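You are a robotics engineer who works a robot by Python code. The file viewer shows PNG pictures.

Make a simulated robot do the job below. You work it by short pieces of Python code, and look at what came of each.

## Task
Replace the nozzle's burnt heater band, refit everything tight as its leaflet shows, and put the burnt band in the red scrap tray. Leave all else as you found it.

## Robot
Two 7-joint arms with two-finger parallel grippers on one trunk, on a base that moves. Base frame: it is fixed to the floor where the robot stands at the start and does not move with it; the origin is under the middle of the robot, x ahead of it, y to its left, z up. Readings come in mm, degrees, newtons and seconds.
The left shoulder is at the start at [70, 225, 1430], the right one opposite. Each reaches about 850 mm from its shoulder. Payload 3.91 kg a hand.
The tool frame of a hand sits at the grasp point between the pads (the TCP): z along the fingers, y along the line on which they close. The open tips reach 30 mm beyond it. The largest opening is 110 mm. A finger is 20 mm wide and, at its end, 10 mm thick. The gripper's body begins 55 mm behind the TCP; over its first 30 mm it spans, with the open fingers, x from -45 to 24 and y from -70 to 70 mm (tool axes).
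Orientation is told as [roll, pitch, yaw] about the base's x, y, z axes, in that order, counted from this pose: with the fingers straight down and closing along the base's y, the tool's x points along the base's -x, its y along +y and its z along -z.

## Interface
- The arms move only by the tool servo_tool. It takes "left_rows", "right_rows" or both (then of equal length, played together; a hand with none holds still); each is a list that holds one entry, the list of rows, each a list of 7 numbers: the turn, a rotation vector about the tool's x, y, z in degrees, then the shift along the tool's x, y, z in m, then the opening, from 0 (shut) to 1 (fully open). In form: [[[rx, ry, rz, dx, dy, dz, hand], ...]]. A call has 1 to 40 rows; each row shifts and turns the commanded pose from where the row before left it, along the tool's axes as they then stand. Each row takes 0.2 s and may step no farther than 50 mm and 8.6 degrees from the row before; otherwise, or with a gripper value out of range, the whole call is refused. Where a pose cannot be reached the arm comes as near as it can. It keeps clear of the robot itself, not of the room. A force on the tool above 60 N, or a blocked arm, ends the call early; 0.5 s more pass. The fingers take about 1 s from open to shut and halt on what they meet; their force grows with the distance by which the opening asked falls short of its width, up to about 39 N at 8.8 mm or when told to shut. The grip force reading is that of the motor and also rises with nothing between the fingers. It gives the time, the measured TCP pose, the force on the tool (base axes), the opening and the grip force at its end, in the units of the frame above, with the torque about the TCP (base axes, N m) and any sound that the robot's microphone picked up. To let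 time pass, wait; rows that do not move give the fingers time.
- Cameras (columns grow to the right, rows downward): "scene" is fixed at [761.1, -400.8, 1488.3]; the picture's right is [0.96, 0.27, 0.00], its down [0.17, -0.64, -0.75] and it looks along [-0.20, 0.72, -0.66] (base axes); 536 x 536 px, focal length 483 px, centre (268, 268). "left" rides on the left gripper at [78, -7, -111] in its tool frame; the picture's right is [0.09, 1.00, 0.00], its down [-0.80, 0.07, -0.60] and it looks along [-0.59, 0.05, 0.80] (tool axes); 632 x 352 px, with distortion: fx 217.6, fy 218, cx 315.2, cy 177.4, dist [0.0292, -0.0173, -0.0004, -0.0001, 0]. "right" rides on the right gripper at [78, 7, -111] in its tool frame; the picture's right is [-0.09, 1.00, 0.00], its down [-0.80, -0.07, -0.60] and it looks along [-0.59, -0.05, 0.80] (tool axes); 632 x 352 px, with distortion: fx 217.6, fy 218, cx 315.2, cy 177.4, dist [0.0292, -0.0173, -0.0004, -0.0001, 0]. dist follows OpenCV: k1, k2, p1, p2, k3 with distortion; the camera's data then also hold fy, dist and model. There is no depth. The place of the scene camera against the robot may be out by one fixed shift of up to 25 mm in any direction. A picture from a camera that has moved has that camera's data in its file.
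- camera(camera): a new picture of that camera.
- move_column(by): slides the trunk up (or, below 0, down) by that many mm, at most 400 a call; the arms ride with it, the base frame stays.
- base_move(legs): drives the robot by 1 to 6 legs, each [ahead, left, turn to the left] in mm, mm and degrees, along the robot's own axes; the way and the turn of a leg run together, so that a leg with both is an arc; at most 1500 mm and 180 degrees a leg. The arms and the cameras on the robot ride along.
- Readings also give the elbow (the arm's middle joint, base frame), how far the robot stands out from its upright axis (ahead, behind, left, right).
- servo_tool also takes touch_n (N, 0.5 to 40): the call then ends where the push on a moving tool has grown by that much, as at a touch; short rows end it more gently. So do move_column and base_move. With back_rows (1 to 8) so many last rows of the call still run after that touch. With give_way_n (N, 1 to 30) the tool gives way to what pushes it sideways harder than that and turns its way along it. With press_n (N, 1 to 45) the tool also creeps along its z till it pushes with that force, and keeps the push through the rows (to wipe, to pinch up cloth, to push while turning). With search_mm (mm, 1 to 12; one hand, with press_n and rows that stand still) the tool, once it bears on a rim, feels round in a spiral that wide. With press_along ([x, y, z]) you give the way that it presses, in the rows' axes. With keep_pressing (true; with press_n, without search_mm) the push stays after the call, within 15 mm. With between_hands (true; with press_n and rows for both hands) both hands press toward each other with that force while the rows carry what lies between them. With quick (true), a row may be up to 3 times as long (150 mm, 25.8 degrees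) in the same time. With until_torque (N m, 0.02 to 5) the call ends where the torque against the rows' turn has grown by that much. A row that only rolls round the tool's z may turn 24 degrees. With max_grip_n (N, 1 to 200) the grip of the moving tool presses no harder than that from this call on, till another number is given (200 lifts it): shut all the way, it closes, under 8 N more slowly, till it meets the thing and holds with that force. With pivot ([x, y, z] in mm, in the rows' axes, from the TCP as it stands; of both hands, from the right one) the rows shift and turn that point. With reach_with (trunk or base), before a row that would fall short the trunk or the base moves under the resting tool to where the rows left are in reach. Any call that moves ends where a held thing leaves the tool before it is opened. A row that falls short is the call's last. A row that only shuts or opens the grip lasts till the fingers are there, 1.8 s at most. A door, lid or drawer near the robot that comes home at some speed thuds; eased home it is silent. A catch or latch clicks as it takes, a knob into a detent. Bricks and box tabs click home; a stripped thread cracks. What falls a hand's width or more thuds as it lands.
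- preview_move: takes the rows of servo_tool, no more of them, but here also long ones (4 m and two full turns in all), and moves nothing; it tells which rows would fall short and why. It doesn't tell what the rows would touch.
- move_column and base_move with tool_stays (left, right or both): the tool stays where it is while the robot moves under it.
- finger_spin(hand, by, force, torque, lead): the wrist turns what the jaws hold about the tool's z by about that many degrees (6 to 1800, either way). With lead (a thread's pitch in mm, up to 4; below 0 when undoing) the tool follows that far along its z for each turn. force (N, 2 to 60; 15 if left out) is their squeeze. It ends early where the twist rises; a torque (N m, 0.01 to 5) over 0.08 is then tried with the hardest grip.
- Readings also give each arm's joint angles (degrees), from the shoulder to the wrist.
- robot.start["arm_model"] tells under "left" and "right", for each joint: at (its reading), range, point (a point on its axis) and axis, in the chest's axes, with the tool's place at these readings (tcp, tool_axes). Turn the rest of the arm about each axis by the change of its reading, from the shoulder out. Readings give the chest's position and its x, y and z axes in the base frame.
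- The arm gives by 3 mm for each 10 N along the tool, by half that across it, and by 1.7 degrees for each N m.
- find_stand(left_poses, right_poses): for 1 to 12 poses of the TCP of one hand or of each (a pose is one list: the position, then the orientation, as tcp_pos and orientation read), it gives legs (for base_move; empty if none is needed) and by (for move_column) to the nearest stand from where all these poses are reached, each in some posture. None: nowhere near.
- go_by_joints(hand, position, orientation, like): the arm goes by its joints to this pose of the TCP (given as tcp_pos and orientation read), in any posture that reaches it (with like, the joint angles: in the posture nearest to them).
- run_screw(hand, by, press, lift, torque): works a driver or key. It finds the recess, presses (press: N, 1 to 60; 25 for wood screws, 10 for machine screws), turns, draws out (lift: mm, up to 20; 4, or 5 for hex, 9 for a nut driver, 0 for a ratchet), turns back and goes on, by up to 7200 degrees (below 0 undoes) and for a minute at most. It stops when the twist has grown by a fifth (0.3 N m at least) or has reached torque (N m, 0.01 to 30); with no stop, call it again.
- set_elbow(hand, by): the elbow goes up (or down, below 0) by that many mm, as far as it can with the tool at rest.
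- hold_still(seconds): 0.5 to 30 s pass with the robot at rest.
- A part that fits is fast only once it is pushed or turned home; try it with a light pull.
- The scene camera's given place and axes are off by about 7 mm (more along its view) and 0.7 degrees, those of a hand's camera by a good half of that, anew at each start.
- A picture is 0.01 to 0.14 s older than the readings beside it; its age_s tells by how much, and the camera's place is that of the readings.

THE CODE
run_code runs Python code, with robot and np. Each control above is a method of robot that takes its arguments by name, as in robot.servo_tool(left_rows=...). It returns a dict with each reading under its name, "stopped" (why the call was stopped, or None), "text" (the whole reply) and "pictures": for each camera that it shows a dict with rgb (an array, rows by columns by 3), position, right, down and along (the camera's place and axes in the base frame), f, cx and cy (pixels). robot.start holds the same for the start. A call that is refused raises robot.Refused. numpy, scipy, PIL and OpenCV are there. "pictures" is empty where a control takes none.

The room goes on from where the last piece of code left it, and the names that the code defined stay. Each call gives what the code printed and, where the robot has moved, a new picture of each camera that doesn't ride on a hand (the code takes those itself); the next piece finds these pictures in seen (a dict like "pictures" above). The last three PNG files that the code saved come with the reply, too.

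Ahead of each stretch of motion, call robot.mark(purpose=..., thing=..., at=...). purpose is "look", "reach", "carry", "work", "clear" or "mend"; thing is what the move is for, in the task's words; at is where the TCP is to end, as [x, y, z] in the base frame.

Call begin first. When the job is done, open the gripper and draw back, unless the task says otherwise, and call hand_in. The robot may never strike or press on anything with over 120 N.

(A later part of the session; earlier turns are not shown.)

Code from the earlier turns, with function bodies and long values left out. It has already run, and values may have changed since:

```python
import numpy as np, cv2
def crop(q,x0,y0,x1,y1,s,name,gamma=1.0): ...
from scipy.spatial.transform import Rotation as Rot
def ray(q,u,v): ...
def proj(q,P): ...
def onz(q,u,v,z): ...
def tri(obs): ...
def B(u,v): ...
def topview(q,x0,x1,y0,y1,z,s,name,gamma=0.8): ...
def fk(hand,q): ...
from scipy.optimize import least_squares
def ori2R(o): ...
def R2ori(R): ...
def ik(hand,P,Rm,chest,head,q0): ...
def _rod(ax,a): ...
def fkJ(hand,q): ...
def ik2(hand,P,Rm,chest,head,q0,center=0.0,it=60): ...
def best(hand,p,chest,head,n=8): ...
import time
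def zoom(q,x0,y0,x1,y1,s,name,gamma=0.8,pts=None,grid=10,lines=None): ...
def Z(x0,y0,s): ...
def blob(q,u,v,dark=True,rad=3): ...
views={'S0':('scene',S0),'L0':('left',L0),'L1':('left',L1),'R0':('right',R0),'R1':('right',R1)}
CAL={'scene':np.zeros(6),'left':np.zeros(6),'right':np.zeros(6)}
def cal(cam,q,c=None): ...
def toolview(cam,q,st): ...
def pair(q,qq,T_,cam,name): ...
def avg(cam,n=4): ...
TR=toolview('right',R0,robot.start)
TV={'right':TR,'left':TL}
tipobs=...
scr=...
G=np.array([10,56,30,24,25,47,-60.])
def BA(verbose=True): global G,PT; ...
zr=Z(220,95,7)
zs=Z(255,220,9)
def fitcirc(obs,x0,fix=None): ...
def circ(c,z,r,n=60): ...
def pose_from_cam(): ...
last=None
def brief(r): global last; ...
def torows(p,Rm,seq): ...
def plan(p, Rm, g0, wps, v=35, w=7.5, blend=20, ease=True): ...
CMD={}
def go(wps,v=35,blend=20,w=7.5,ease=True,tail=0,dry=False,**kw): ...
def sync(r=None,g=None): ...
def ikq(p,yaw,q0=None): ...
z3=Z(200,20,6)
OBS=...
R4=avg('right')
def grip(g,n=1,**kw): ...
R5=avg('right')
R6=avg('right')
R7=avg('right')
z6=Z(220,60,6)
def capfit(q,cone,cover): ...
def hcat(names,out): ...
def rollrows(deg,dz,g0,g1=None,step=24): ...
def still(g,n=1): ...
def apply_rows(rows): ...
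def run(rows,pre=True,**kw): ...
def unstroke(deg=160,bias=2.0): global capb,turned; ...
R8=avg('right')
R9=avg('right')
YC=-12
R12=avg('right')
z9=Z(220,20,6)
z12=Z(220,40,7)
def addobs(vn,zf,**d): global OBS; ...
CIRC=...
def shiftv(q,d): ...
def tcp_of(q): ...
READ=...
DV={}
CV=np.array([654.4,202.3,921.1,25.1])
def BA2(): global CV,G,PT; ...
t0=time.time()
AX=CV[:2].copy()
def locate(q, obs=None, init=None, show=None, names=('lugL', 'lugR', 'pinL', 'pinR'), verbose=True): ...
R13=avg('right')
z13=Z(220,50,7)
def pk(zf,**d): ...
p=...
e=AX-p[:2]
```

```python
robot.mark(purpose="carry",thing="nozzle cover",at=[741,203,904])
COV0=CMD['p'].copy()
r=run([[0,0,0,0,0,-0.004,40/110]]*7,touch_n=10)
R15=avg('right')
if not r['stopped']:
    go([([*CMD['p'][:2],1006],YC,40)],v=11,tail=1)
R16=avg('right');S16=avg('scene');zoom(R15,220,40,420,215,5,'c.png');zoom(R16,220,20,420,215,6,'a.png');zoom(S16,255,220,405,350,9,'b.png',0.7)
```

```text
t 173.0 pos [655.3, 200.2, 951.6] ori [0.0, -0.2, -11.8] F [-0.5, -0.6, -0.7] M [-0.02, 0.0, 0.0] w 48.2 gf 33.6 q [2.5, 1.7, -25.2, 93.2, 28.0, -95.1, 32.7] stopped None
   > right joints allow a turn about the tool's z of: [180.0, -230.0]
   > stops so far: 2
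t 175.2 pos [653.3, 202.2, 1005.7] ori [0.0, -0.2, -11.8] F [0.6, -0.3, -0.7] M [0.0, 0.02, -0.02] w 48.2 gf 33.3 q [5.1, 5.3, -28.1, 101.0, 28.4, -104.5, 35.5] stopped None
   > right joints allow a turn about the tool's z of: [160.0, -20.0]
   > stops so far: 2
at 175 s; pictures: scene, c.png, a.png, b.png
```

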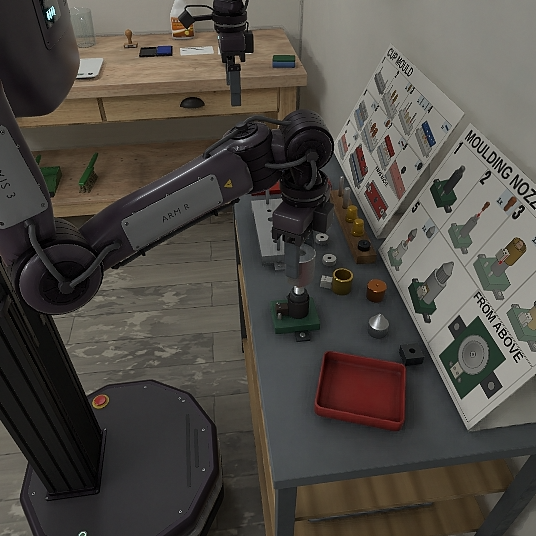

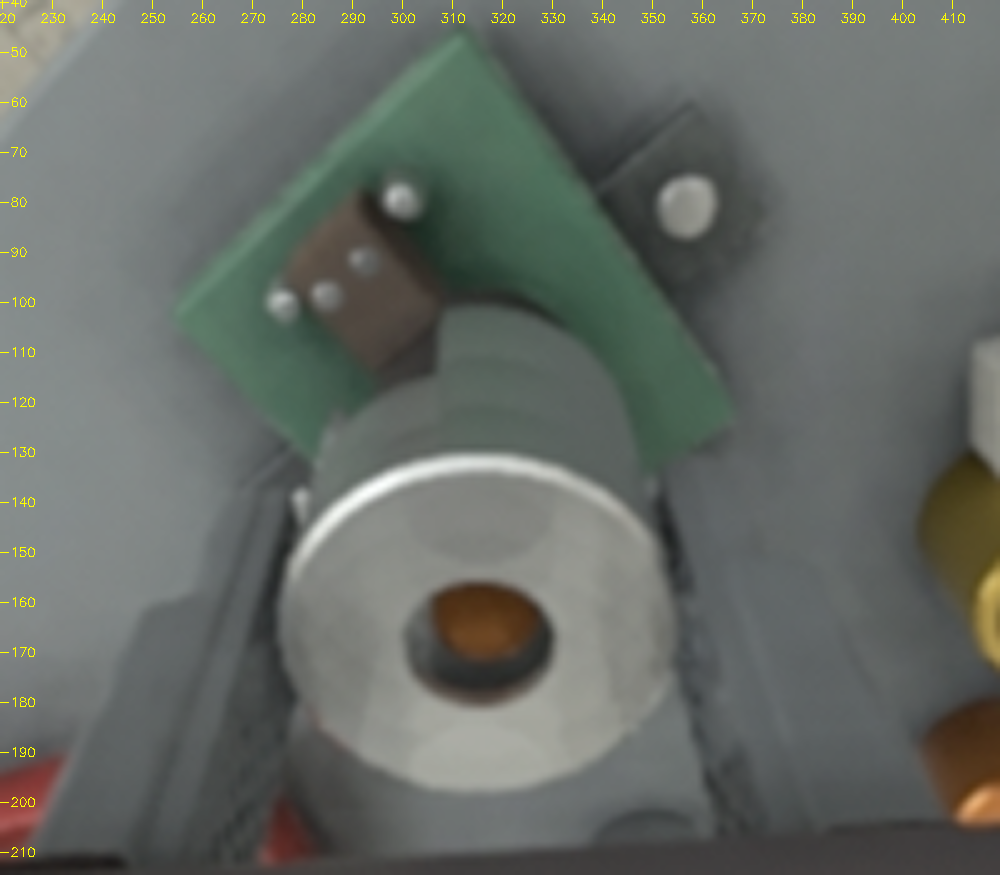

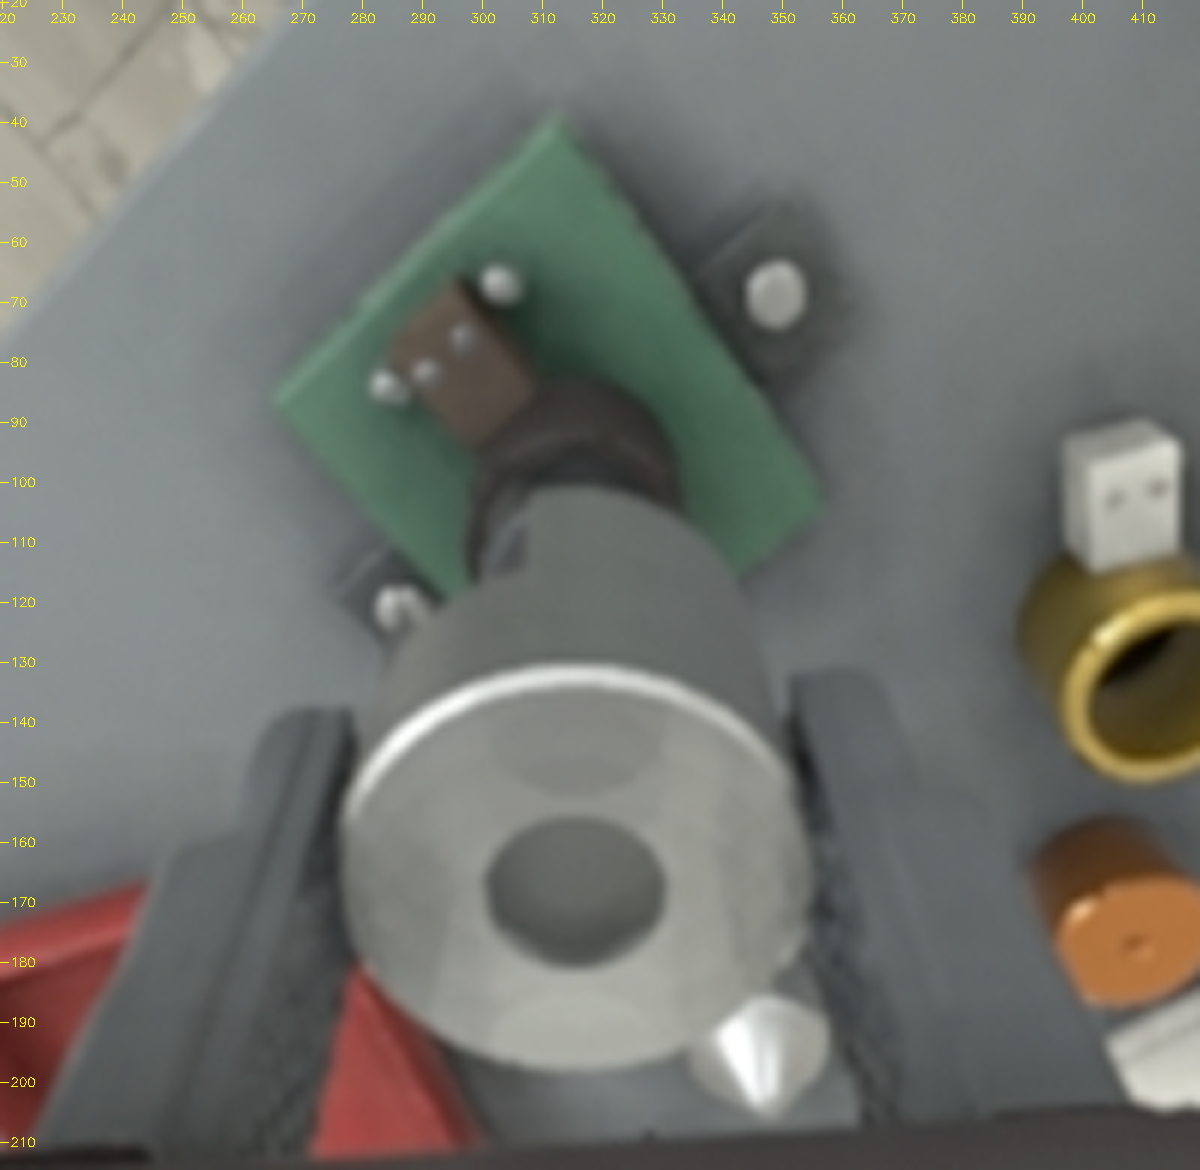

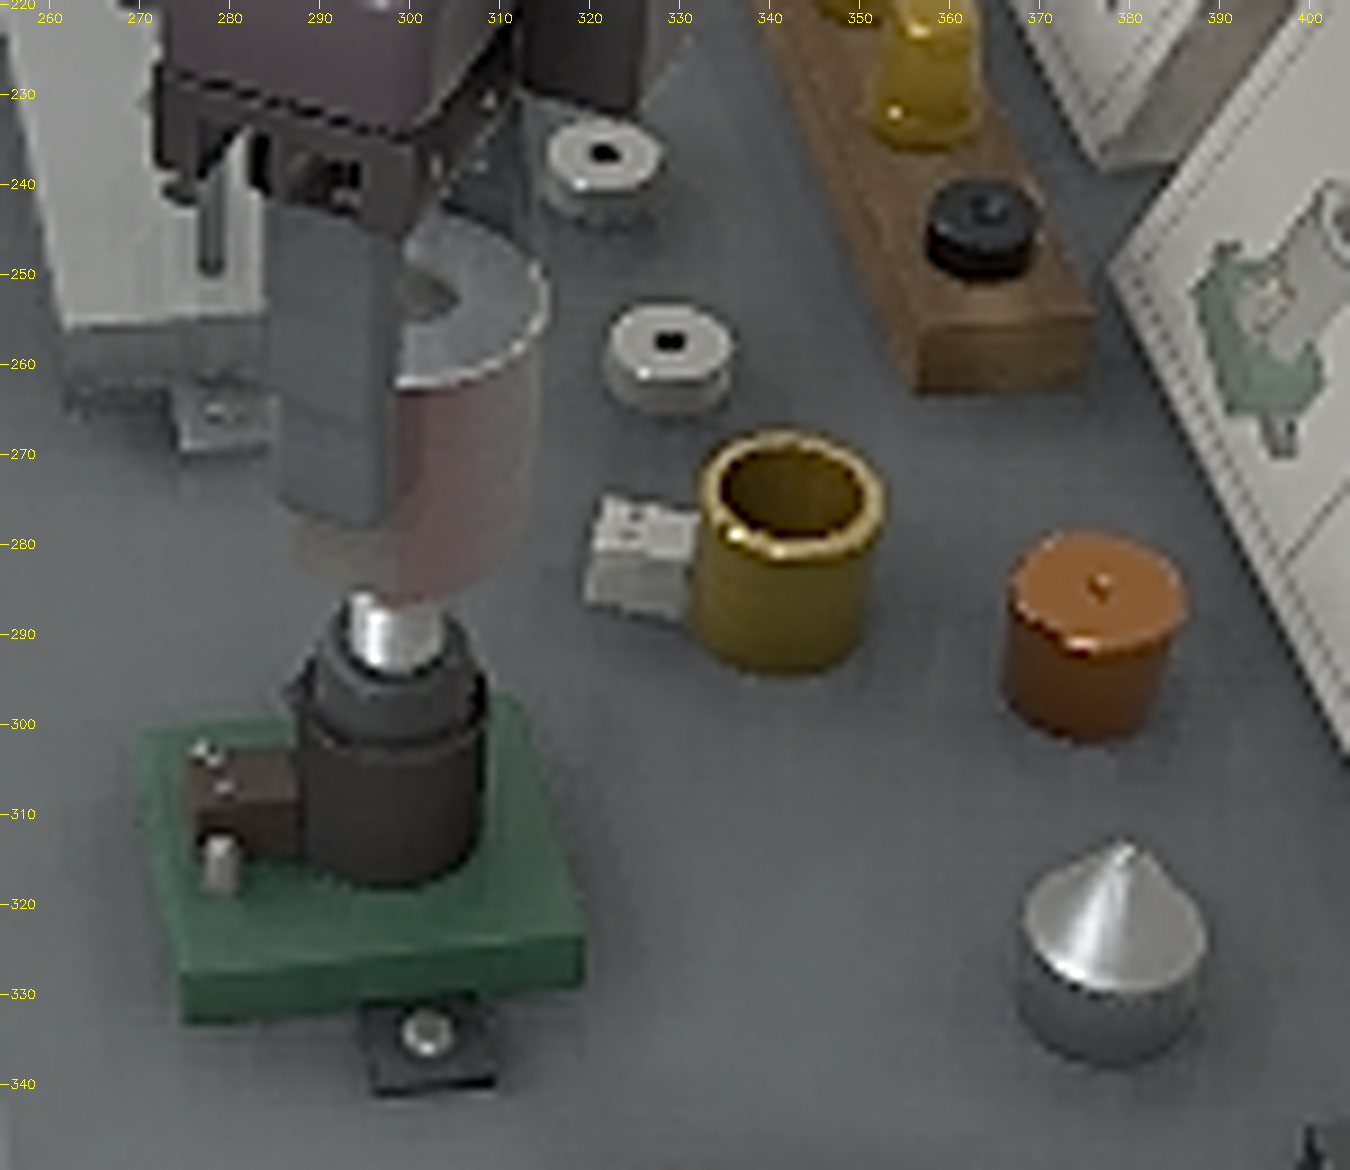

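```python
COVXY=np.array([740.,200.])
robot.mark(purpose="carry",thing="nozzle cover",at=[740,200,905])
go([([705,201,1004],YC,40),([*COVXY,965],YC,40),([*COVXY,911],YC,40)],v=22,blend=14,tail=1)
r=run([[0,0,0,0,0,0.0015,40/110]]*8,touch_n=3)
p,Rm=pose_from_cam();print(p,R2ori(Rm))
R17=avg('right');zoom(R17,220,20,420,215,6,'a.png')
```

```text
t 177.6 pos [738.9, 199.6, 911.5] ori [0.3, 0.0, -11.8] F [-0.5, -1.0, -0.4] M [-0.03, -0.03, 0.05] w 48.2 gf 33.3 q [14.2, -5.1, -11.8, 71.5, 22.6, -85.7, 25.6] stopped None
   > right joints allow a turn about the tool's z of: [40.0, -360.0]
   > stops so far: 2
t 179.5 pos [739.4, 199.6, 905.4] ori [0.3, 0.0, -11.8] F [-0.4, 0.4, 0.5] M [0.01, -0.01, -0.01] w 48.2 gf 32.9 q [14.3, -5.4, -11.2, 70.3, 22.2, -84.6, 25.5] stopped stopped in row 7 (right hand): the force on the tool changed by as much as was asked; the commanded pose now lies on the row's line, as far along as the tool got
   > right joints allow a turn about the tool's z of: [30.0, -360.0]
   > stops so far: 2
   > stopped in row 7 (right hand): the force on the tool changed by as much as was asked; the commanded pose now lies on the row's line, as far along as the tool got
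[739.87 199.09 904.7 ] [  0.39   0.21 -11.93]
at 180 s; pictures: scene, a.png
```

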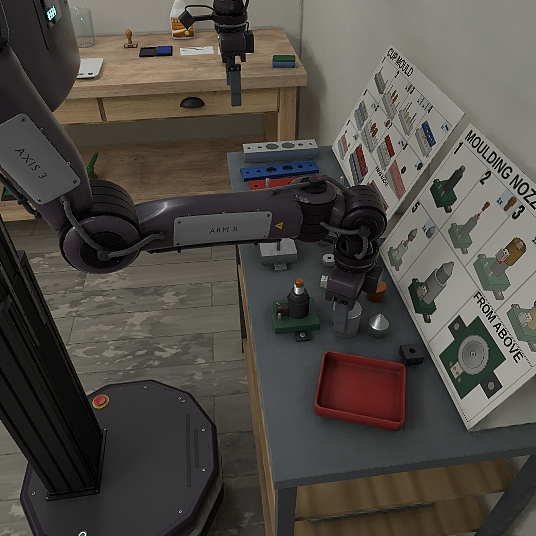

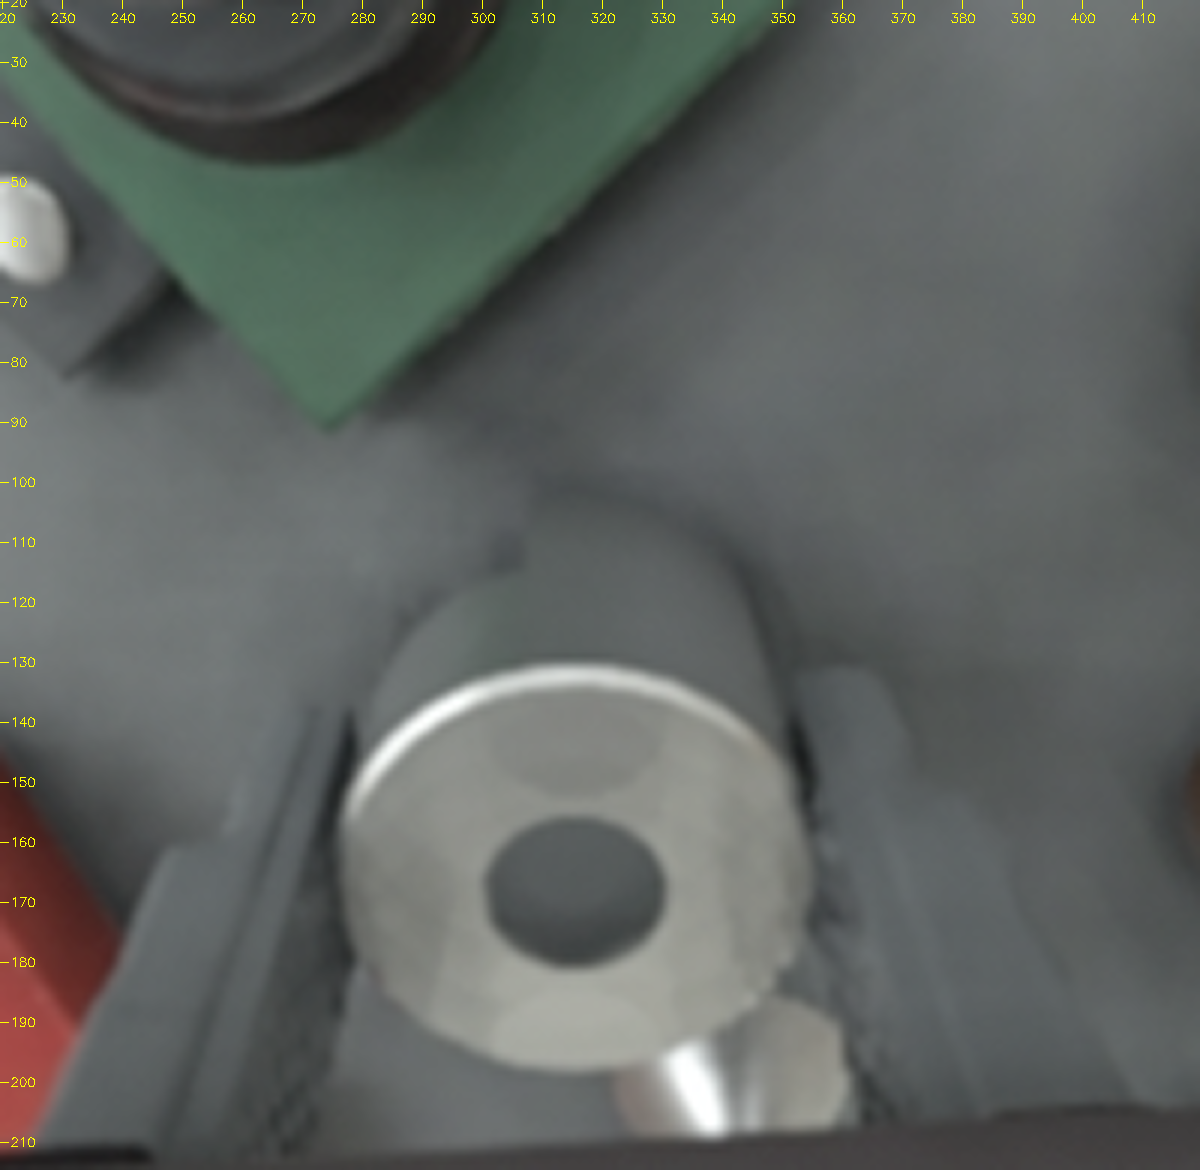

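```python
CMD.update(p=np.array([*COVXY,905.]),R=ori2R([0,0,YC]),g=40);COVSET=CMD['p'].copy()
TRAY=np.array([785.,68.])
for YB in (0,8,15):
    wp=[([*COVXY,950],-8,62),([*AX,965],YB,54),([*AX,908],YB,52),([*AX,990],YB,30),([730,120,975],-15,30),([*TRAY,893],-15,30),([*TRAY,950],-15,54),([718,300,950],YB-24.7,54),([718,300,890],YB-24.7,54),([718,300,975],YB-20,30),([*AX,990],YB,30),([*AX,908],YB,30)]
    seq=plan(CMD['p'],CMD['R'],40,wp,v=36,blend=5)
    print(YB,len(seq),robot.preview_move(right_rows=[torows(CMD['p'],CMD['R'],seq[:40])])['text'])
```

```text
0 34 every row is in reach
8 34 every row is in reach
15 36 every row is in reach
at 180 s; pictures: scene
```

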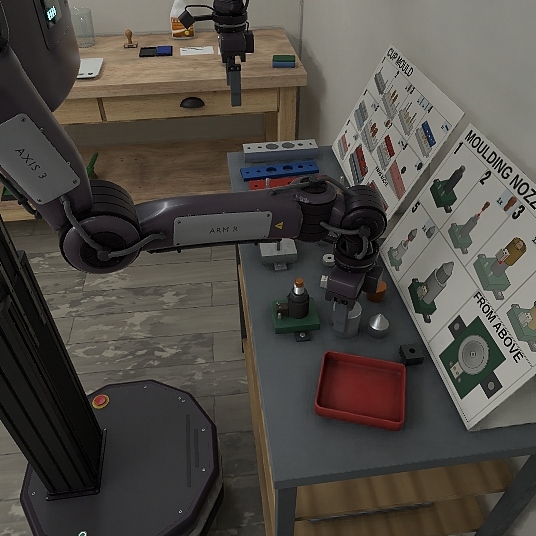

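```python
YB=-2
robot.mark(purpose="clear",thing="nozzle cover",at=[740,200,950])
grip(62)
R18=avg('right')
robot.mark(purpose="reach",thing="burnt heater band",at=[654,202,909])
go([([*COVXY,950],-10,62),([690,201.5,962],-4,58),([654.8,202.4,955],YB,54),([654.8,202.4,909],YB,52)],v=20,blend=12,tail=1)
R19=avg('right');S19=avg('scene');zoom(R19,220,50,420,215,7,'a.png');zoom(S19,255,240,425,370,8,'b.png',0.7)
```

```text
t 180.3 pos [739.1, 199.7, 905.9] ori [0.2, 0.0, -11.8] F [0.0, -0.6, 1.0] M [-0.01, 0.03, -0.02] w 62.5 gf 0.1 q [14.3, -5.3, -11.3, 70.3, 22.3, -84.7, 25.5] stopped None
   > right_mean force: [0.01, -0.02, -0.04]
   > right joints allow a turn about the tool's z of: [30.0, -360.0]
   > stops so far: 2
t 183.0 pos [653.8, 200.1, 909.0] ori [0.3, 0.1, -2.2] F [0.3, -0.5, -1.2] M [-0.01, 0.02, 0.01] w 52.2 gf 0.0 q [1.2, -1.8, -20.8, 86.5, 22.5, -87.8, 23.9] stopped None
   > right joints allow a turn about the tool's z of: [80.0, -360.0]
   > stops so far: 2
at 183 s; pictures: scene, a.png, b.png
```

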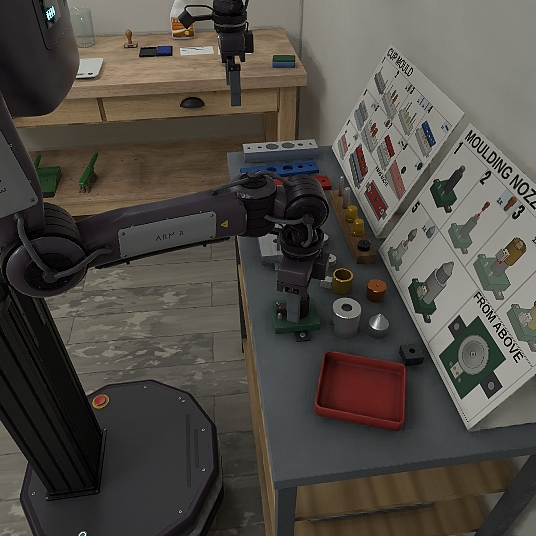

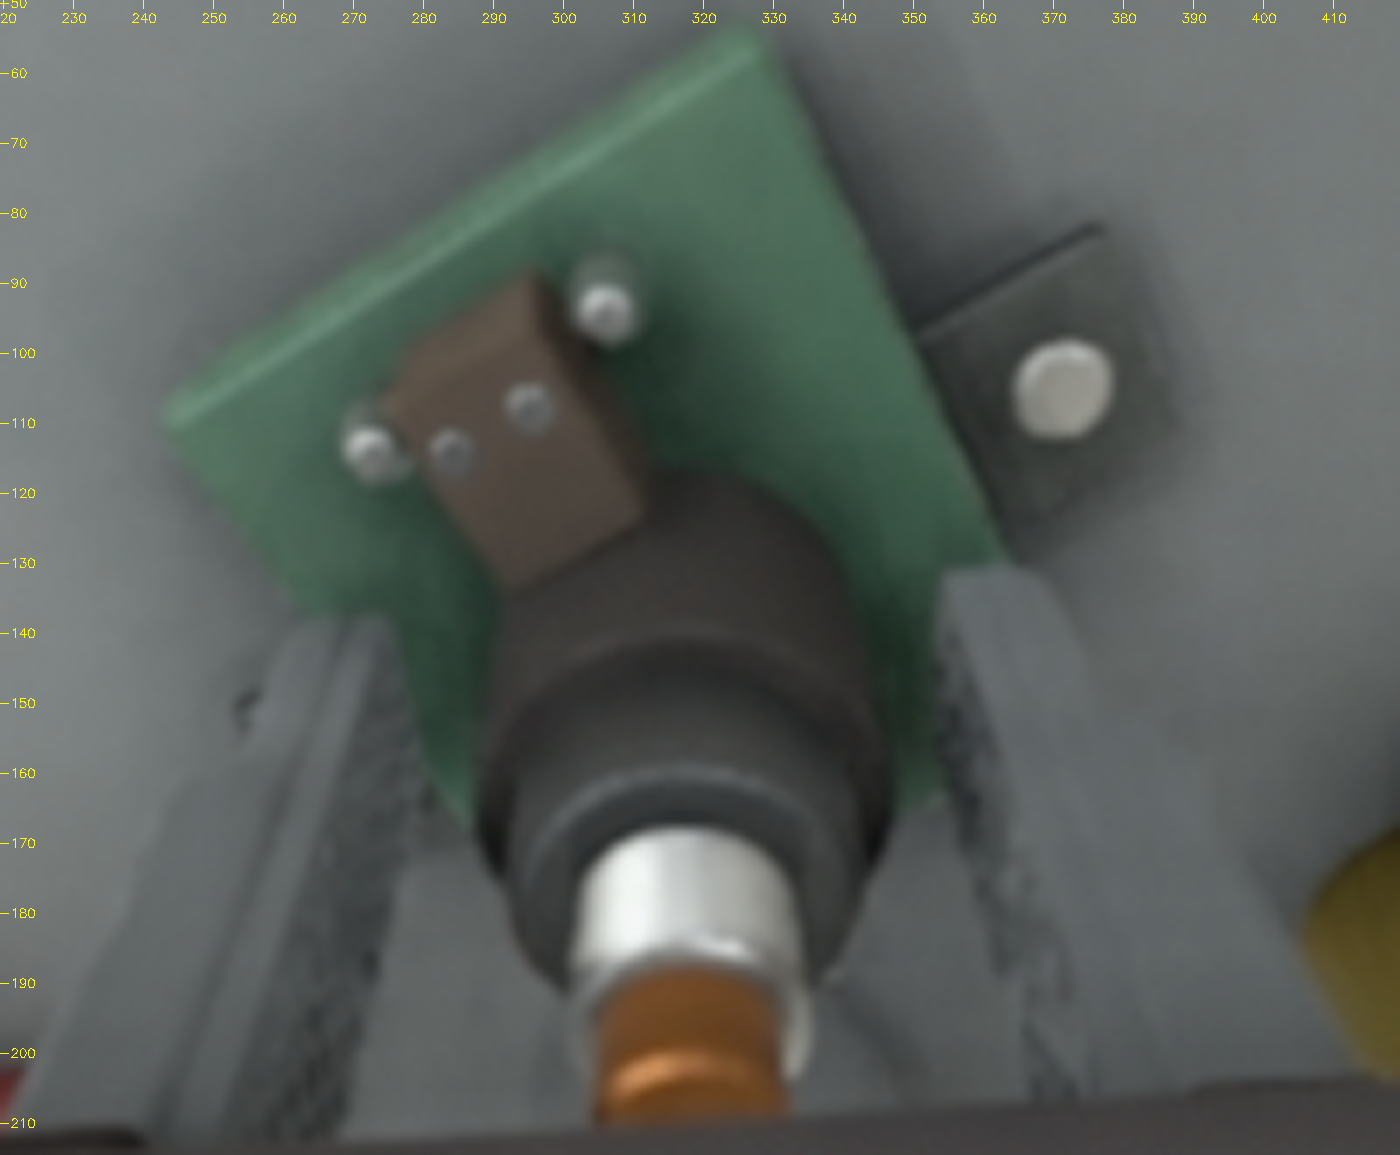

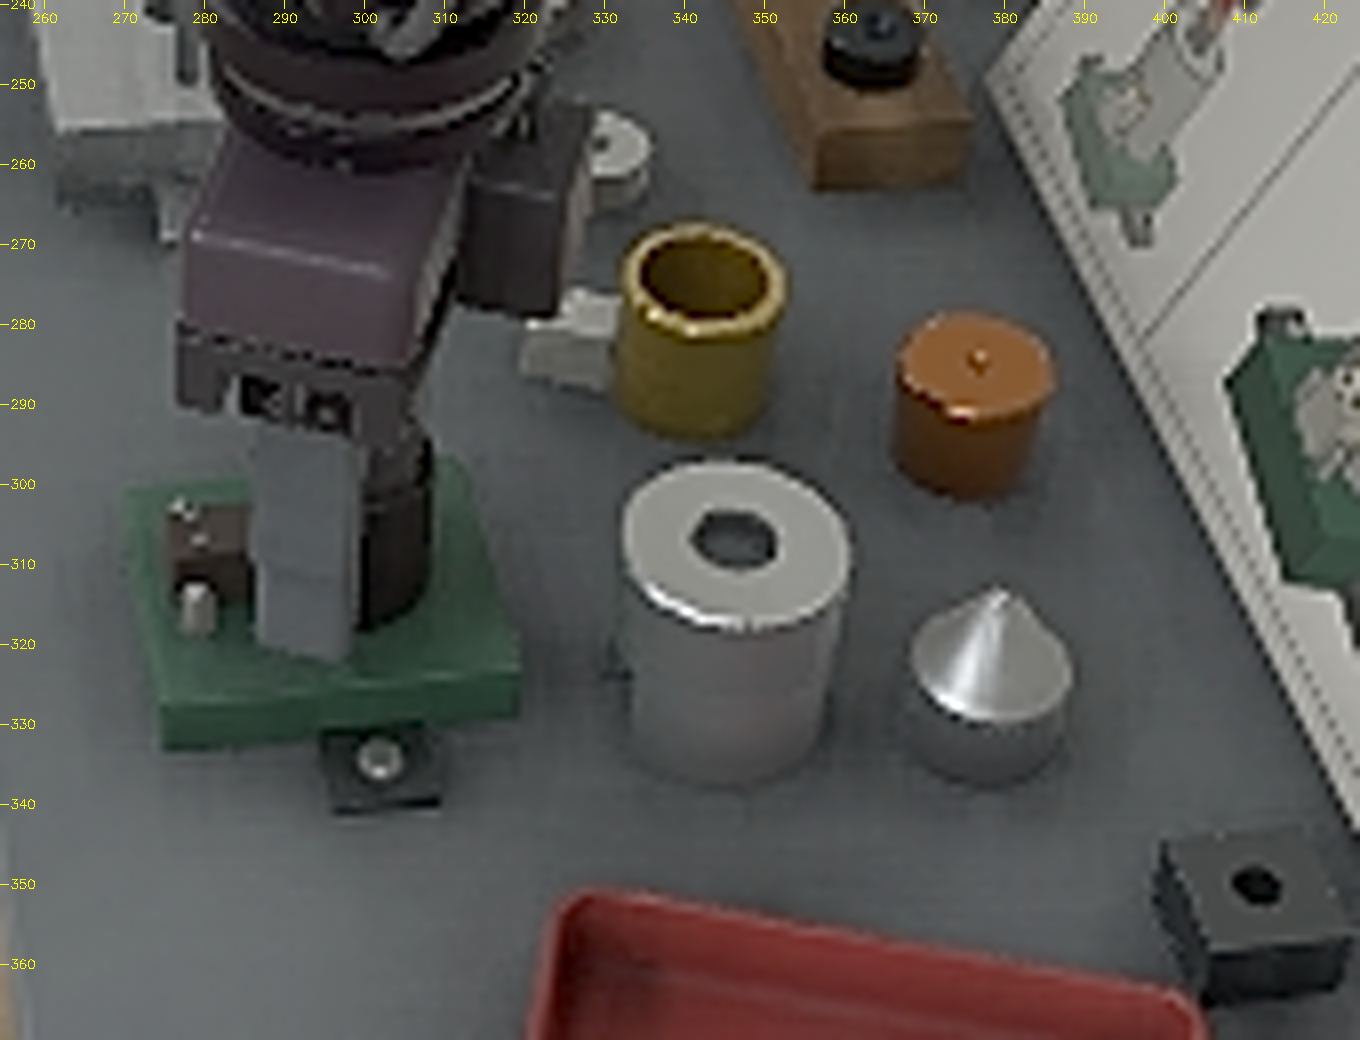

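```python
p,Rm=locate(R19,obs=pk(z13,lugL=(1062,389),pinL=(606,313),pinR=(371,455),tL=(530,408),tR=(452,453),gFR=(160,420),gFL=(770,45)),names=())
e=AX-p[:2];print('err',e)
go([(CMD['p']+[*np.clip(e,-1.5,1.5),0],YB,43)],ease=False)
r=grip(29);r=grip(29,2)
R20=avg('right');zoom(R20,220,50,420,215,7,'a.png');print(CMD['p'])
```

```text
true tcp [654.2  200.85 908.84] [ 0.32  0.26 -2.11] shift [-0.43 -1.02  0.72] res px {'lugL': [0.0, 0.6], 'pinL': [0.4, -0.1], 'pinR': [0.0, -0.4], 'tL': [-0.0, -0.3], 'tR': [0.3, 0.2], 'gFR': [-0.5, 0.5], 'gFL': [-1.3, -0.1]}
err [0.1  1.11]
t 183.9 pos [655.0, 202.3, 909.0] ori [0.2, 0.1, -2.2] F [-0.4, -0.5, 0.5] M [0.0, 0.0, 0.0] w 43.3 gf 0.0 q [1.5, -1.8, -20.9, 86.1, 22.6, -87.8, 24.0] stopped None
   > right joints allow a turn about the tool's z of: [80.0, -360.0]
   > stops so far: 2
t 185.0 pos [654.7, 202.3, 909.5] ori [0.2, 0.0, -2.1] F [0.0, -0.4, 2.1] M [-0.04, 0.1, 0.03] w 36.9 gf 38.3 q [1.4, -1.6, -21.2, 86.3, 22.7, -87.8, 24.2] stopped None
   > right_mean force: [-0.06, -0.15, 0.37]
   > right joints allow a turn about the tool's z of: [80.0, -360.0]
   > stops so far: 2
t 185.7 pos [654.6, 202.4, 909.5] ori [0.1, 0.1, -2.1] F [0.3, 0.3, 2.0] M [0.0, 0.04, 0.03] w 36.7 gf 38.0 q [1.5, -1.6, -21.3, 86.3, 22.7, -87.9, 24.2] stopped None
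   > right_mean force: [0.68, 0.09, 1.97]
   > right joints allow a turn about the tool's z of: [80.0, -360.0]
   > stops so far: 2
[654.9  203.51 909.  ]
at 186 s; pictures: scene, a.png
```

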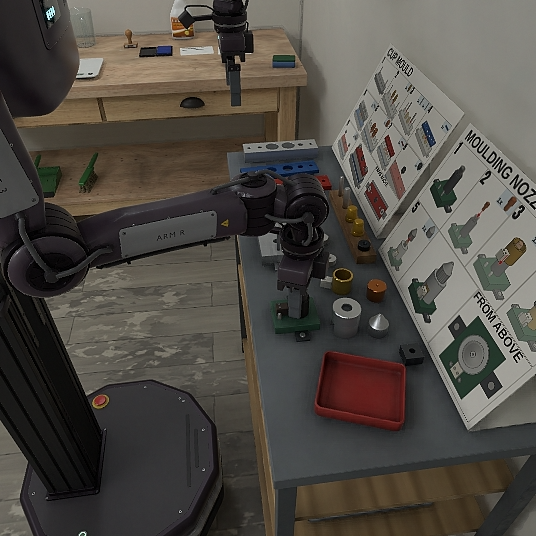

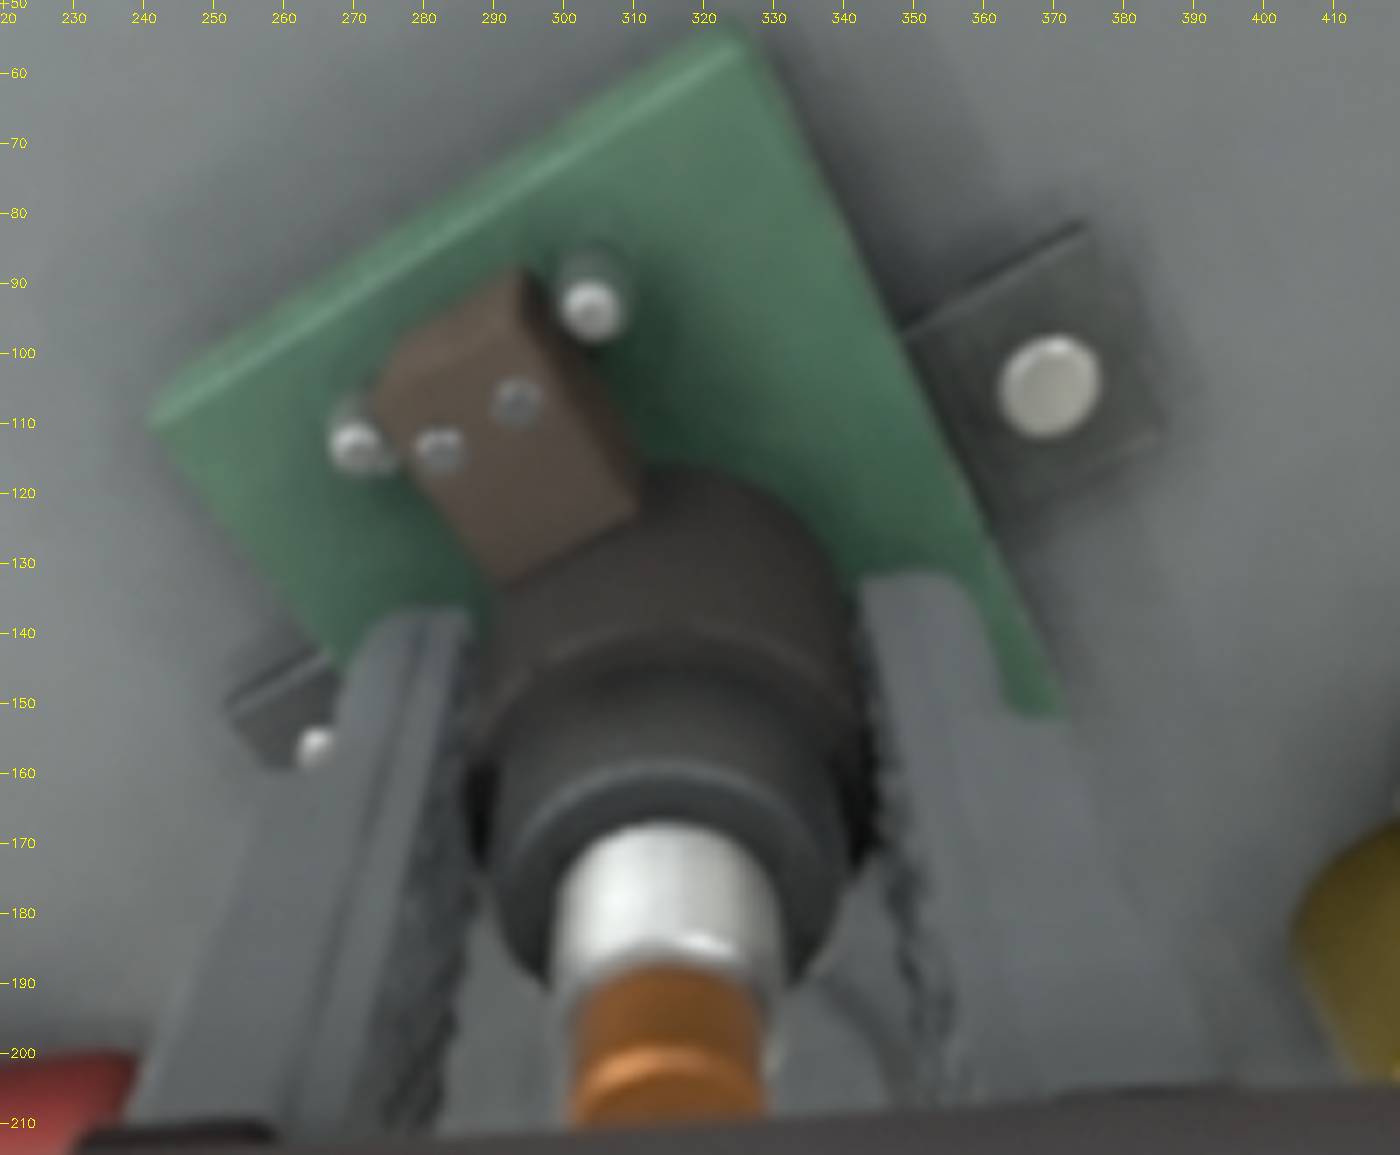

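```python
robot.mark(purpose="carry",thing="burnt heater band",at=[785,68,893])
BAND0=CMD['p'].copy()
r=run([[0,0,0,0,0,-0.005,29/110]]*11,touch_n=15)
R21=avg('right');S21=avg('scene');zoom(R21,220,30,420,215,6,'a.png');zoom(S21,255,220,405,350,9,'b.png',0.7)
```

```text
t 188.3 pos [654.1, 202.2, 964.4] ori [0.1, 0.0, -2.0] F [-0.1, -0.5, -0.8] M [0.01, 0.01, -0.01] w 36.7 gf 38.9 q [2.6, 2.0, -24.8, 95.4, 24.2, -97.3, 26.3] stopped None
   > right joints allow a turn about the tool's z of: [190.0, -50.0]
   > stops so far: 2
at 188 s; pictures: scene, a.png, b.png
```

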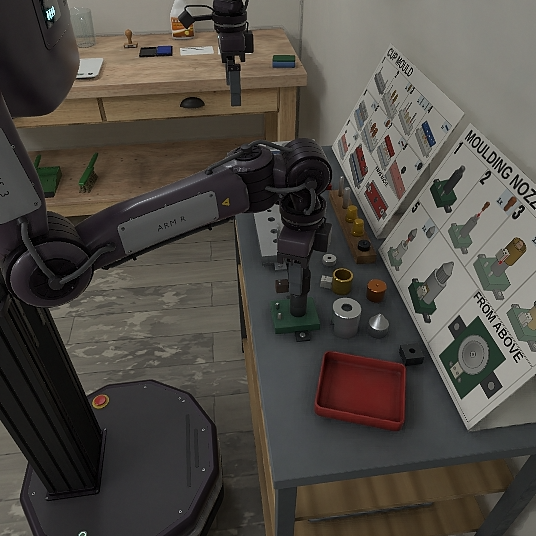

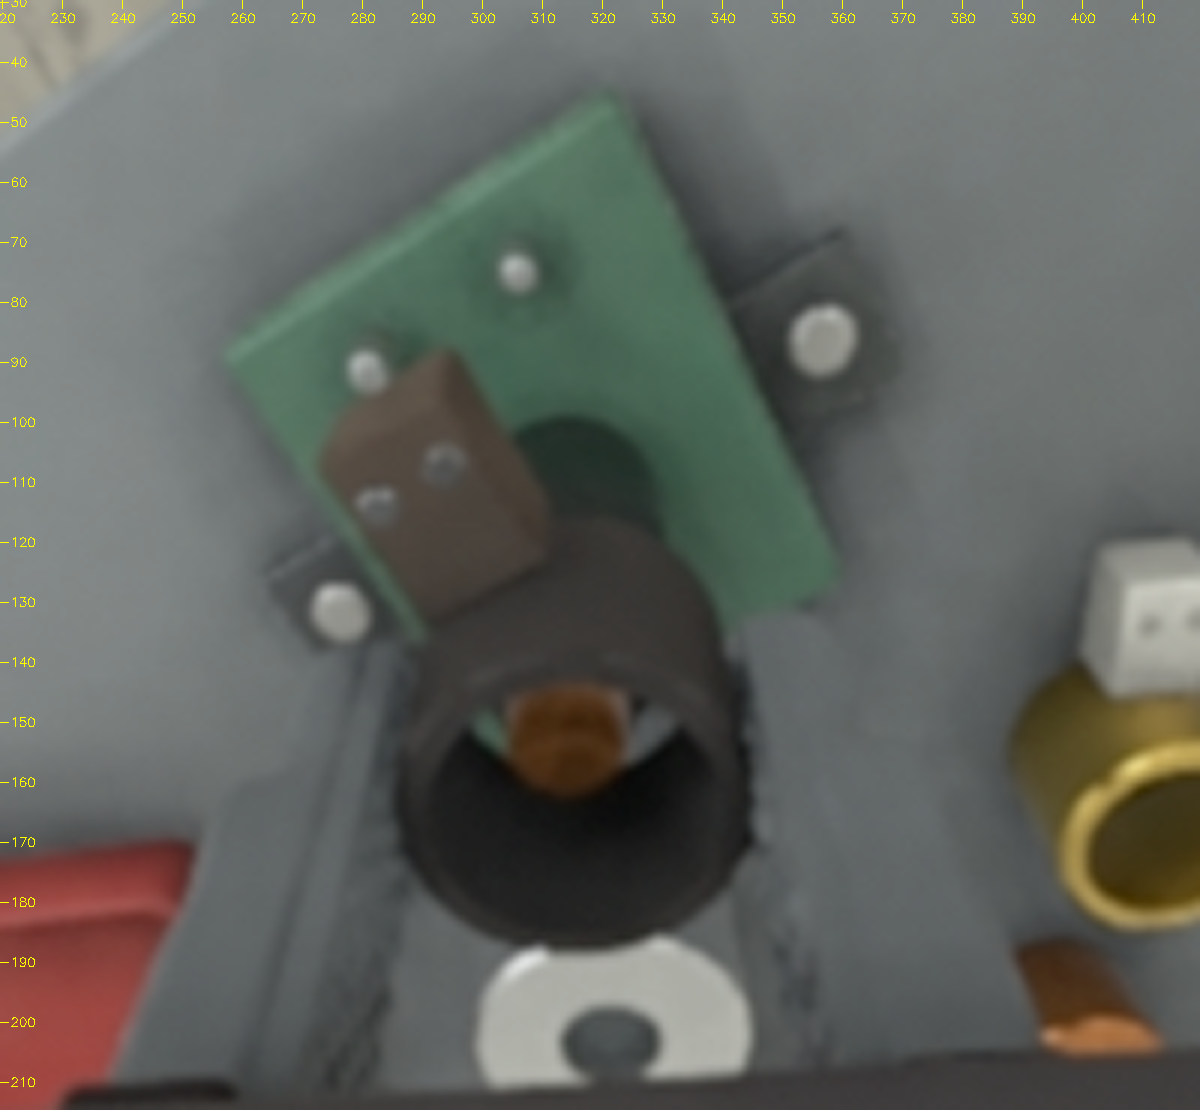

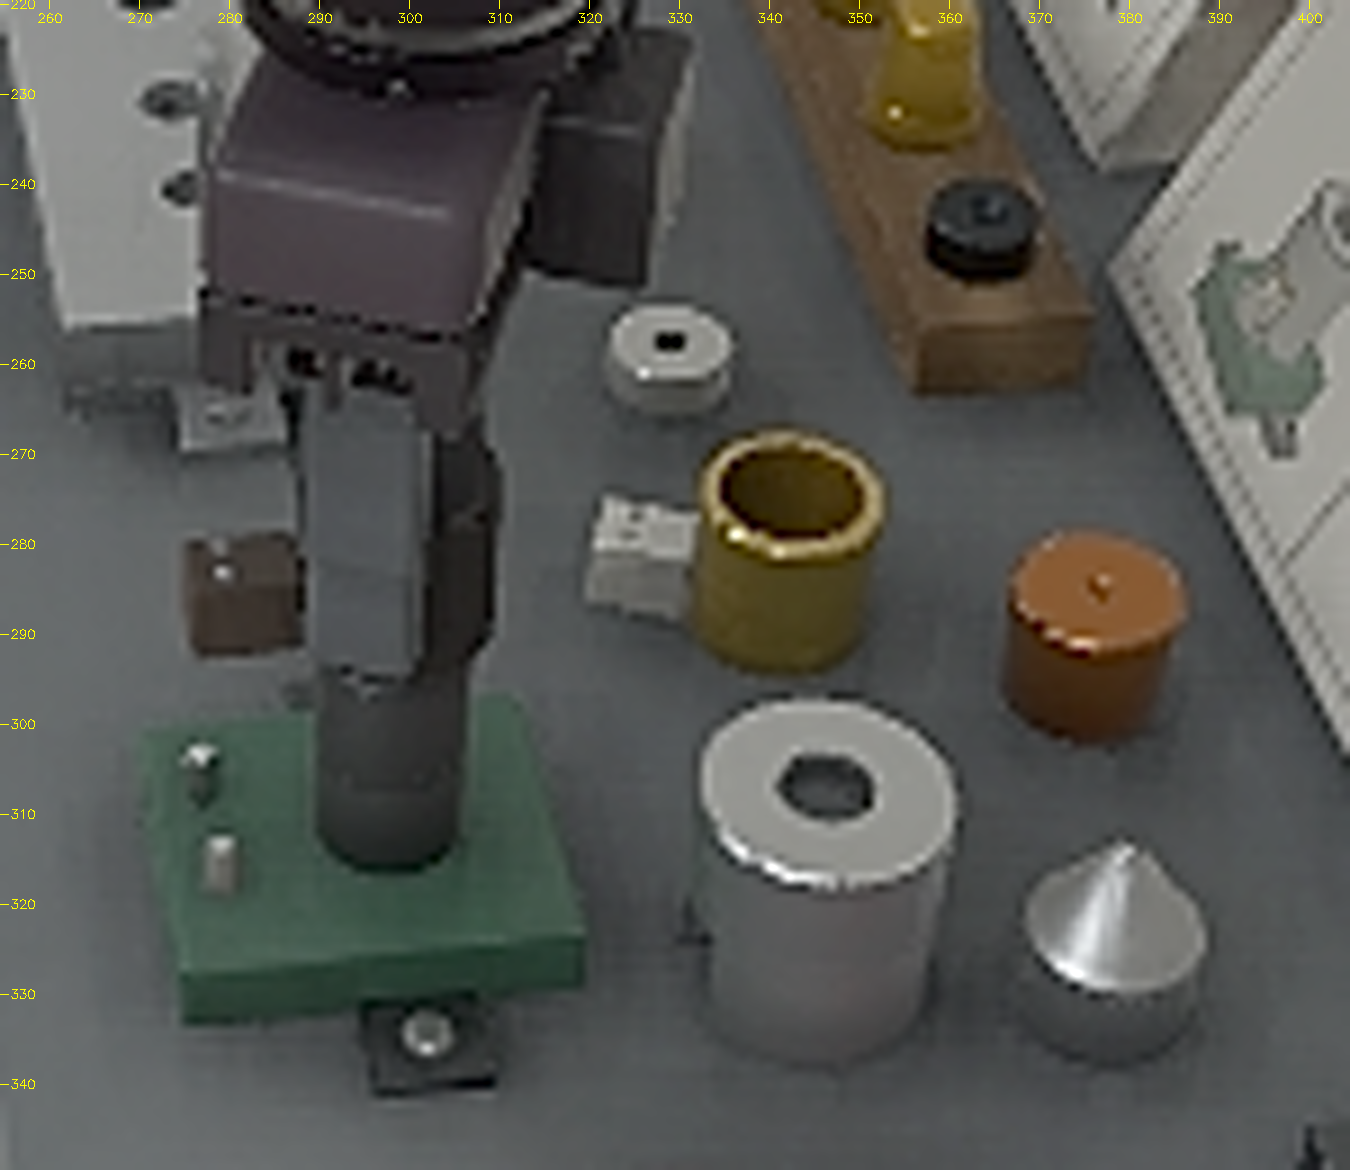

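```python
TRAY=np.array([795.,68.])
robot.mark(purpose="carry",thing="burnt heater band",at=[795,68,894])
wp=[([*CMD['p'][:2],996],-14,29),([700,155,992],-32,29),([*TRAY,950],-30,29),([*TRAY,901],-28,29)]
seq=go(wp,v=24,blend=9,dry=True);print(np.array([s[0] for s in seq])[:7])
go(wp,v=24,blend=9,tail=1)
if not last['stopped']:
    r=run([[0,0,0,0,0,0.002,29/110]]*8,touch_n=3)
R22=avg('right');crop(R22,0,0,632,352,2,'right.png')
```

```text
15 every row is in reach
[[654.9  203.51 972.99]
 [655.11 203.28 990.7 ]
 [665.48 192.13 995.06]
 [680.15 176.35 993.76]
 [694.82 160.58 992.44]
 [709.79 146.03 987.67]
 [724.93 132.17 980.98]]
t 191.7 pos [795.4, 65.3, 900.1] ori [0.0, 0.2, -28.3] F [0.1, 0.5, -1.3] M [-0.02, 0.02, -0.03] w 36.7 gf 38.7 q [14.4, -0.8, 6.5, 70.6, 23.4, -84.2, 22.3] stopped None
   > right joints allow a turn about the tool's z of: [110.0, -360.0]
   > stops so far: 2
t 193.2 pos [794.8, 66.8, 895.2] ori [0.0, 0.2, -28.3] F [0.1, 0.4, -2.2] M [-0.02, 0.0, 0.0] w 36.7 gf 38.0 q [14.6, -1.1, 6.8, 69.5, 23.2, -83.3, 22.3] stopped stopped in row 5 (right hand): the force on the tool changed by as much as was asked; the commanded pose now lies on the row's line, as far along as the tool got
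   > right joints allow a turn about the tool's z of: [100.0, -360.0]
   > stops so far: 2
   > stopped in row 5 (right hand): the force on the tool changed by as much as was asked; the commanded pose now lies on the row's line, as far along as the tool got
at 193 s; pictures: scene, right.png
```

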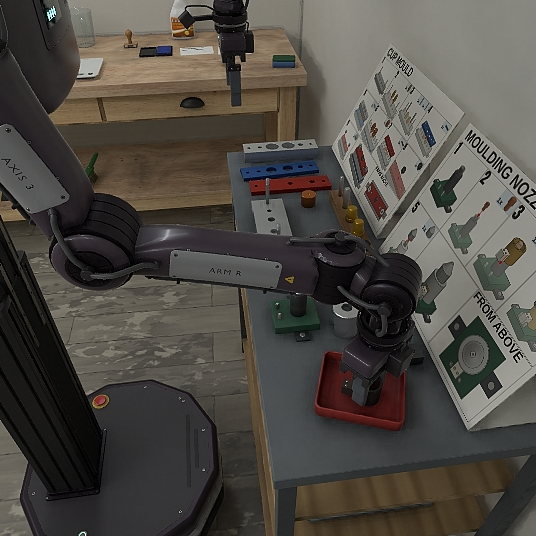

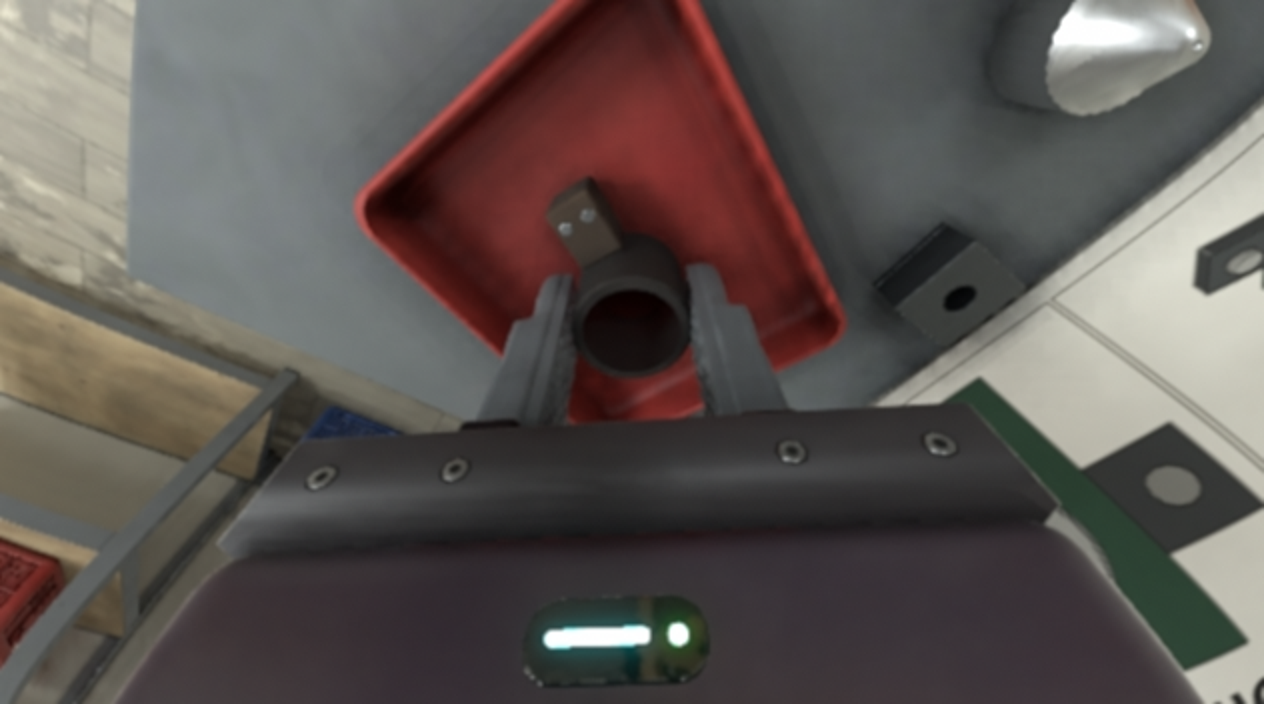

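```python
CMD.update(p=np.array([*TRAY,895.]),R=ori2R([0,0,-28]),g=29)
robot.mark(purpose="clear",thing="burnt heater band",at=[795,68,950])
grip(52)
robot.mark(purpose="reach",thing="new heater band",at=[718,300,891])
YN=YB-23.1-1.7
wp=[([*TRAY,955],-28,54),([725,280,955],YN,54),([718.5,300.5,935],YN,54)]
go(wp,v=32,blend=18,dry=True)
go(wp,v=32,blend=18,tail=1)
R23=avg('right');S23=avg('scene');zoom(R23,220,50,420,215,7,'a.png');crop(R23,0,0,632,352,2,'right.png')
print(tcp_of(R23)[0])
```

```text
t 194.1 pos [794.8, 65.8, 894.9] ori [-0.1, 0.2, -28.3] F [-0.1, 0.4, 1.0] M [-0.03, 0.0, -0.02] w 51.9 gf 0.1 q [14.7, -1.1, 6.7, 69.4, 23.3, -83.3, 22.4] stopped None
   > right_mean force: [-0.07, -0.04, -0.03]
   > right joints allow a turn about the tool's z of: [100.0, -360.0]
   > stops so far: 2
12 every row is in reach
t 197.7 pos [718.5, 300.7, 934.9] ori [0.1, 0.0, -26.5] F [-0.6, -0.2, 0.2] M [0.0, -0.02, 0.01] w 53.7 gf 0.0 q [22.2, -8.0, -19.6, 63.7, -4.0, -86.9, 75.3] stopped None
   > right joints allow a turn about the tool's z of: [0.0, -360.0]
   > stops so far: 2
[718.85 300.13 935.  ]
at 198 s; pictures: scene, a.png, right.png
```

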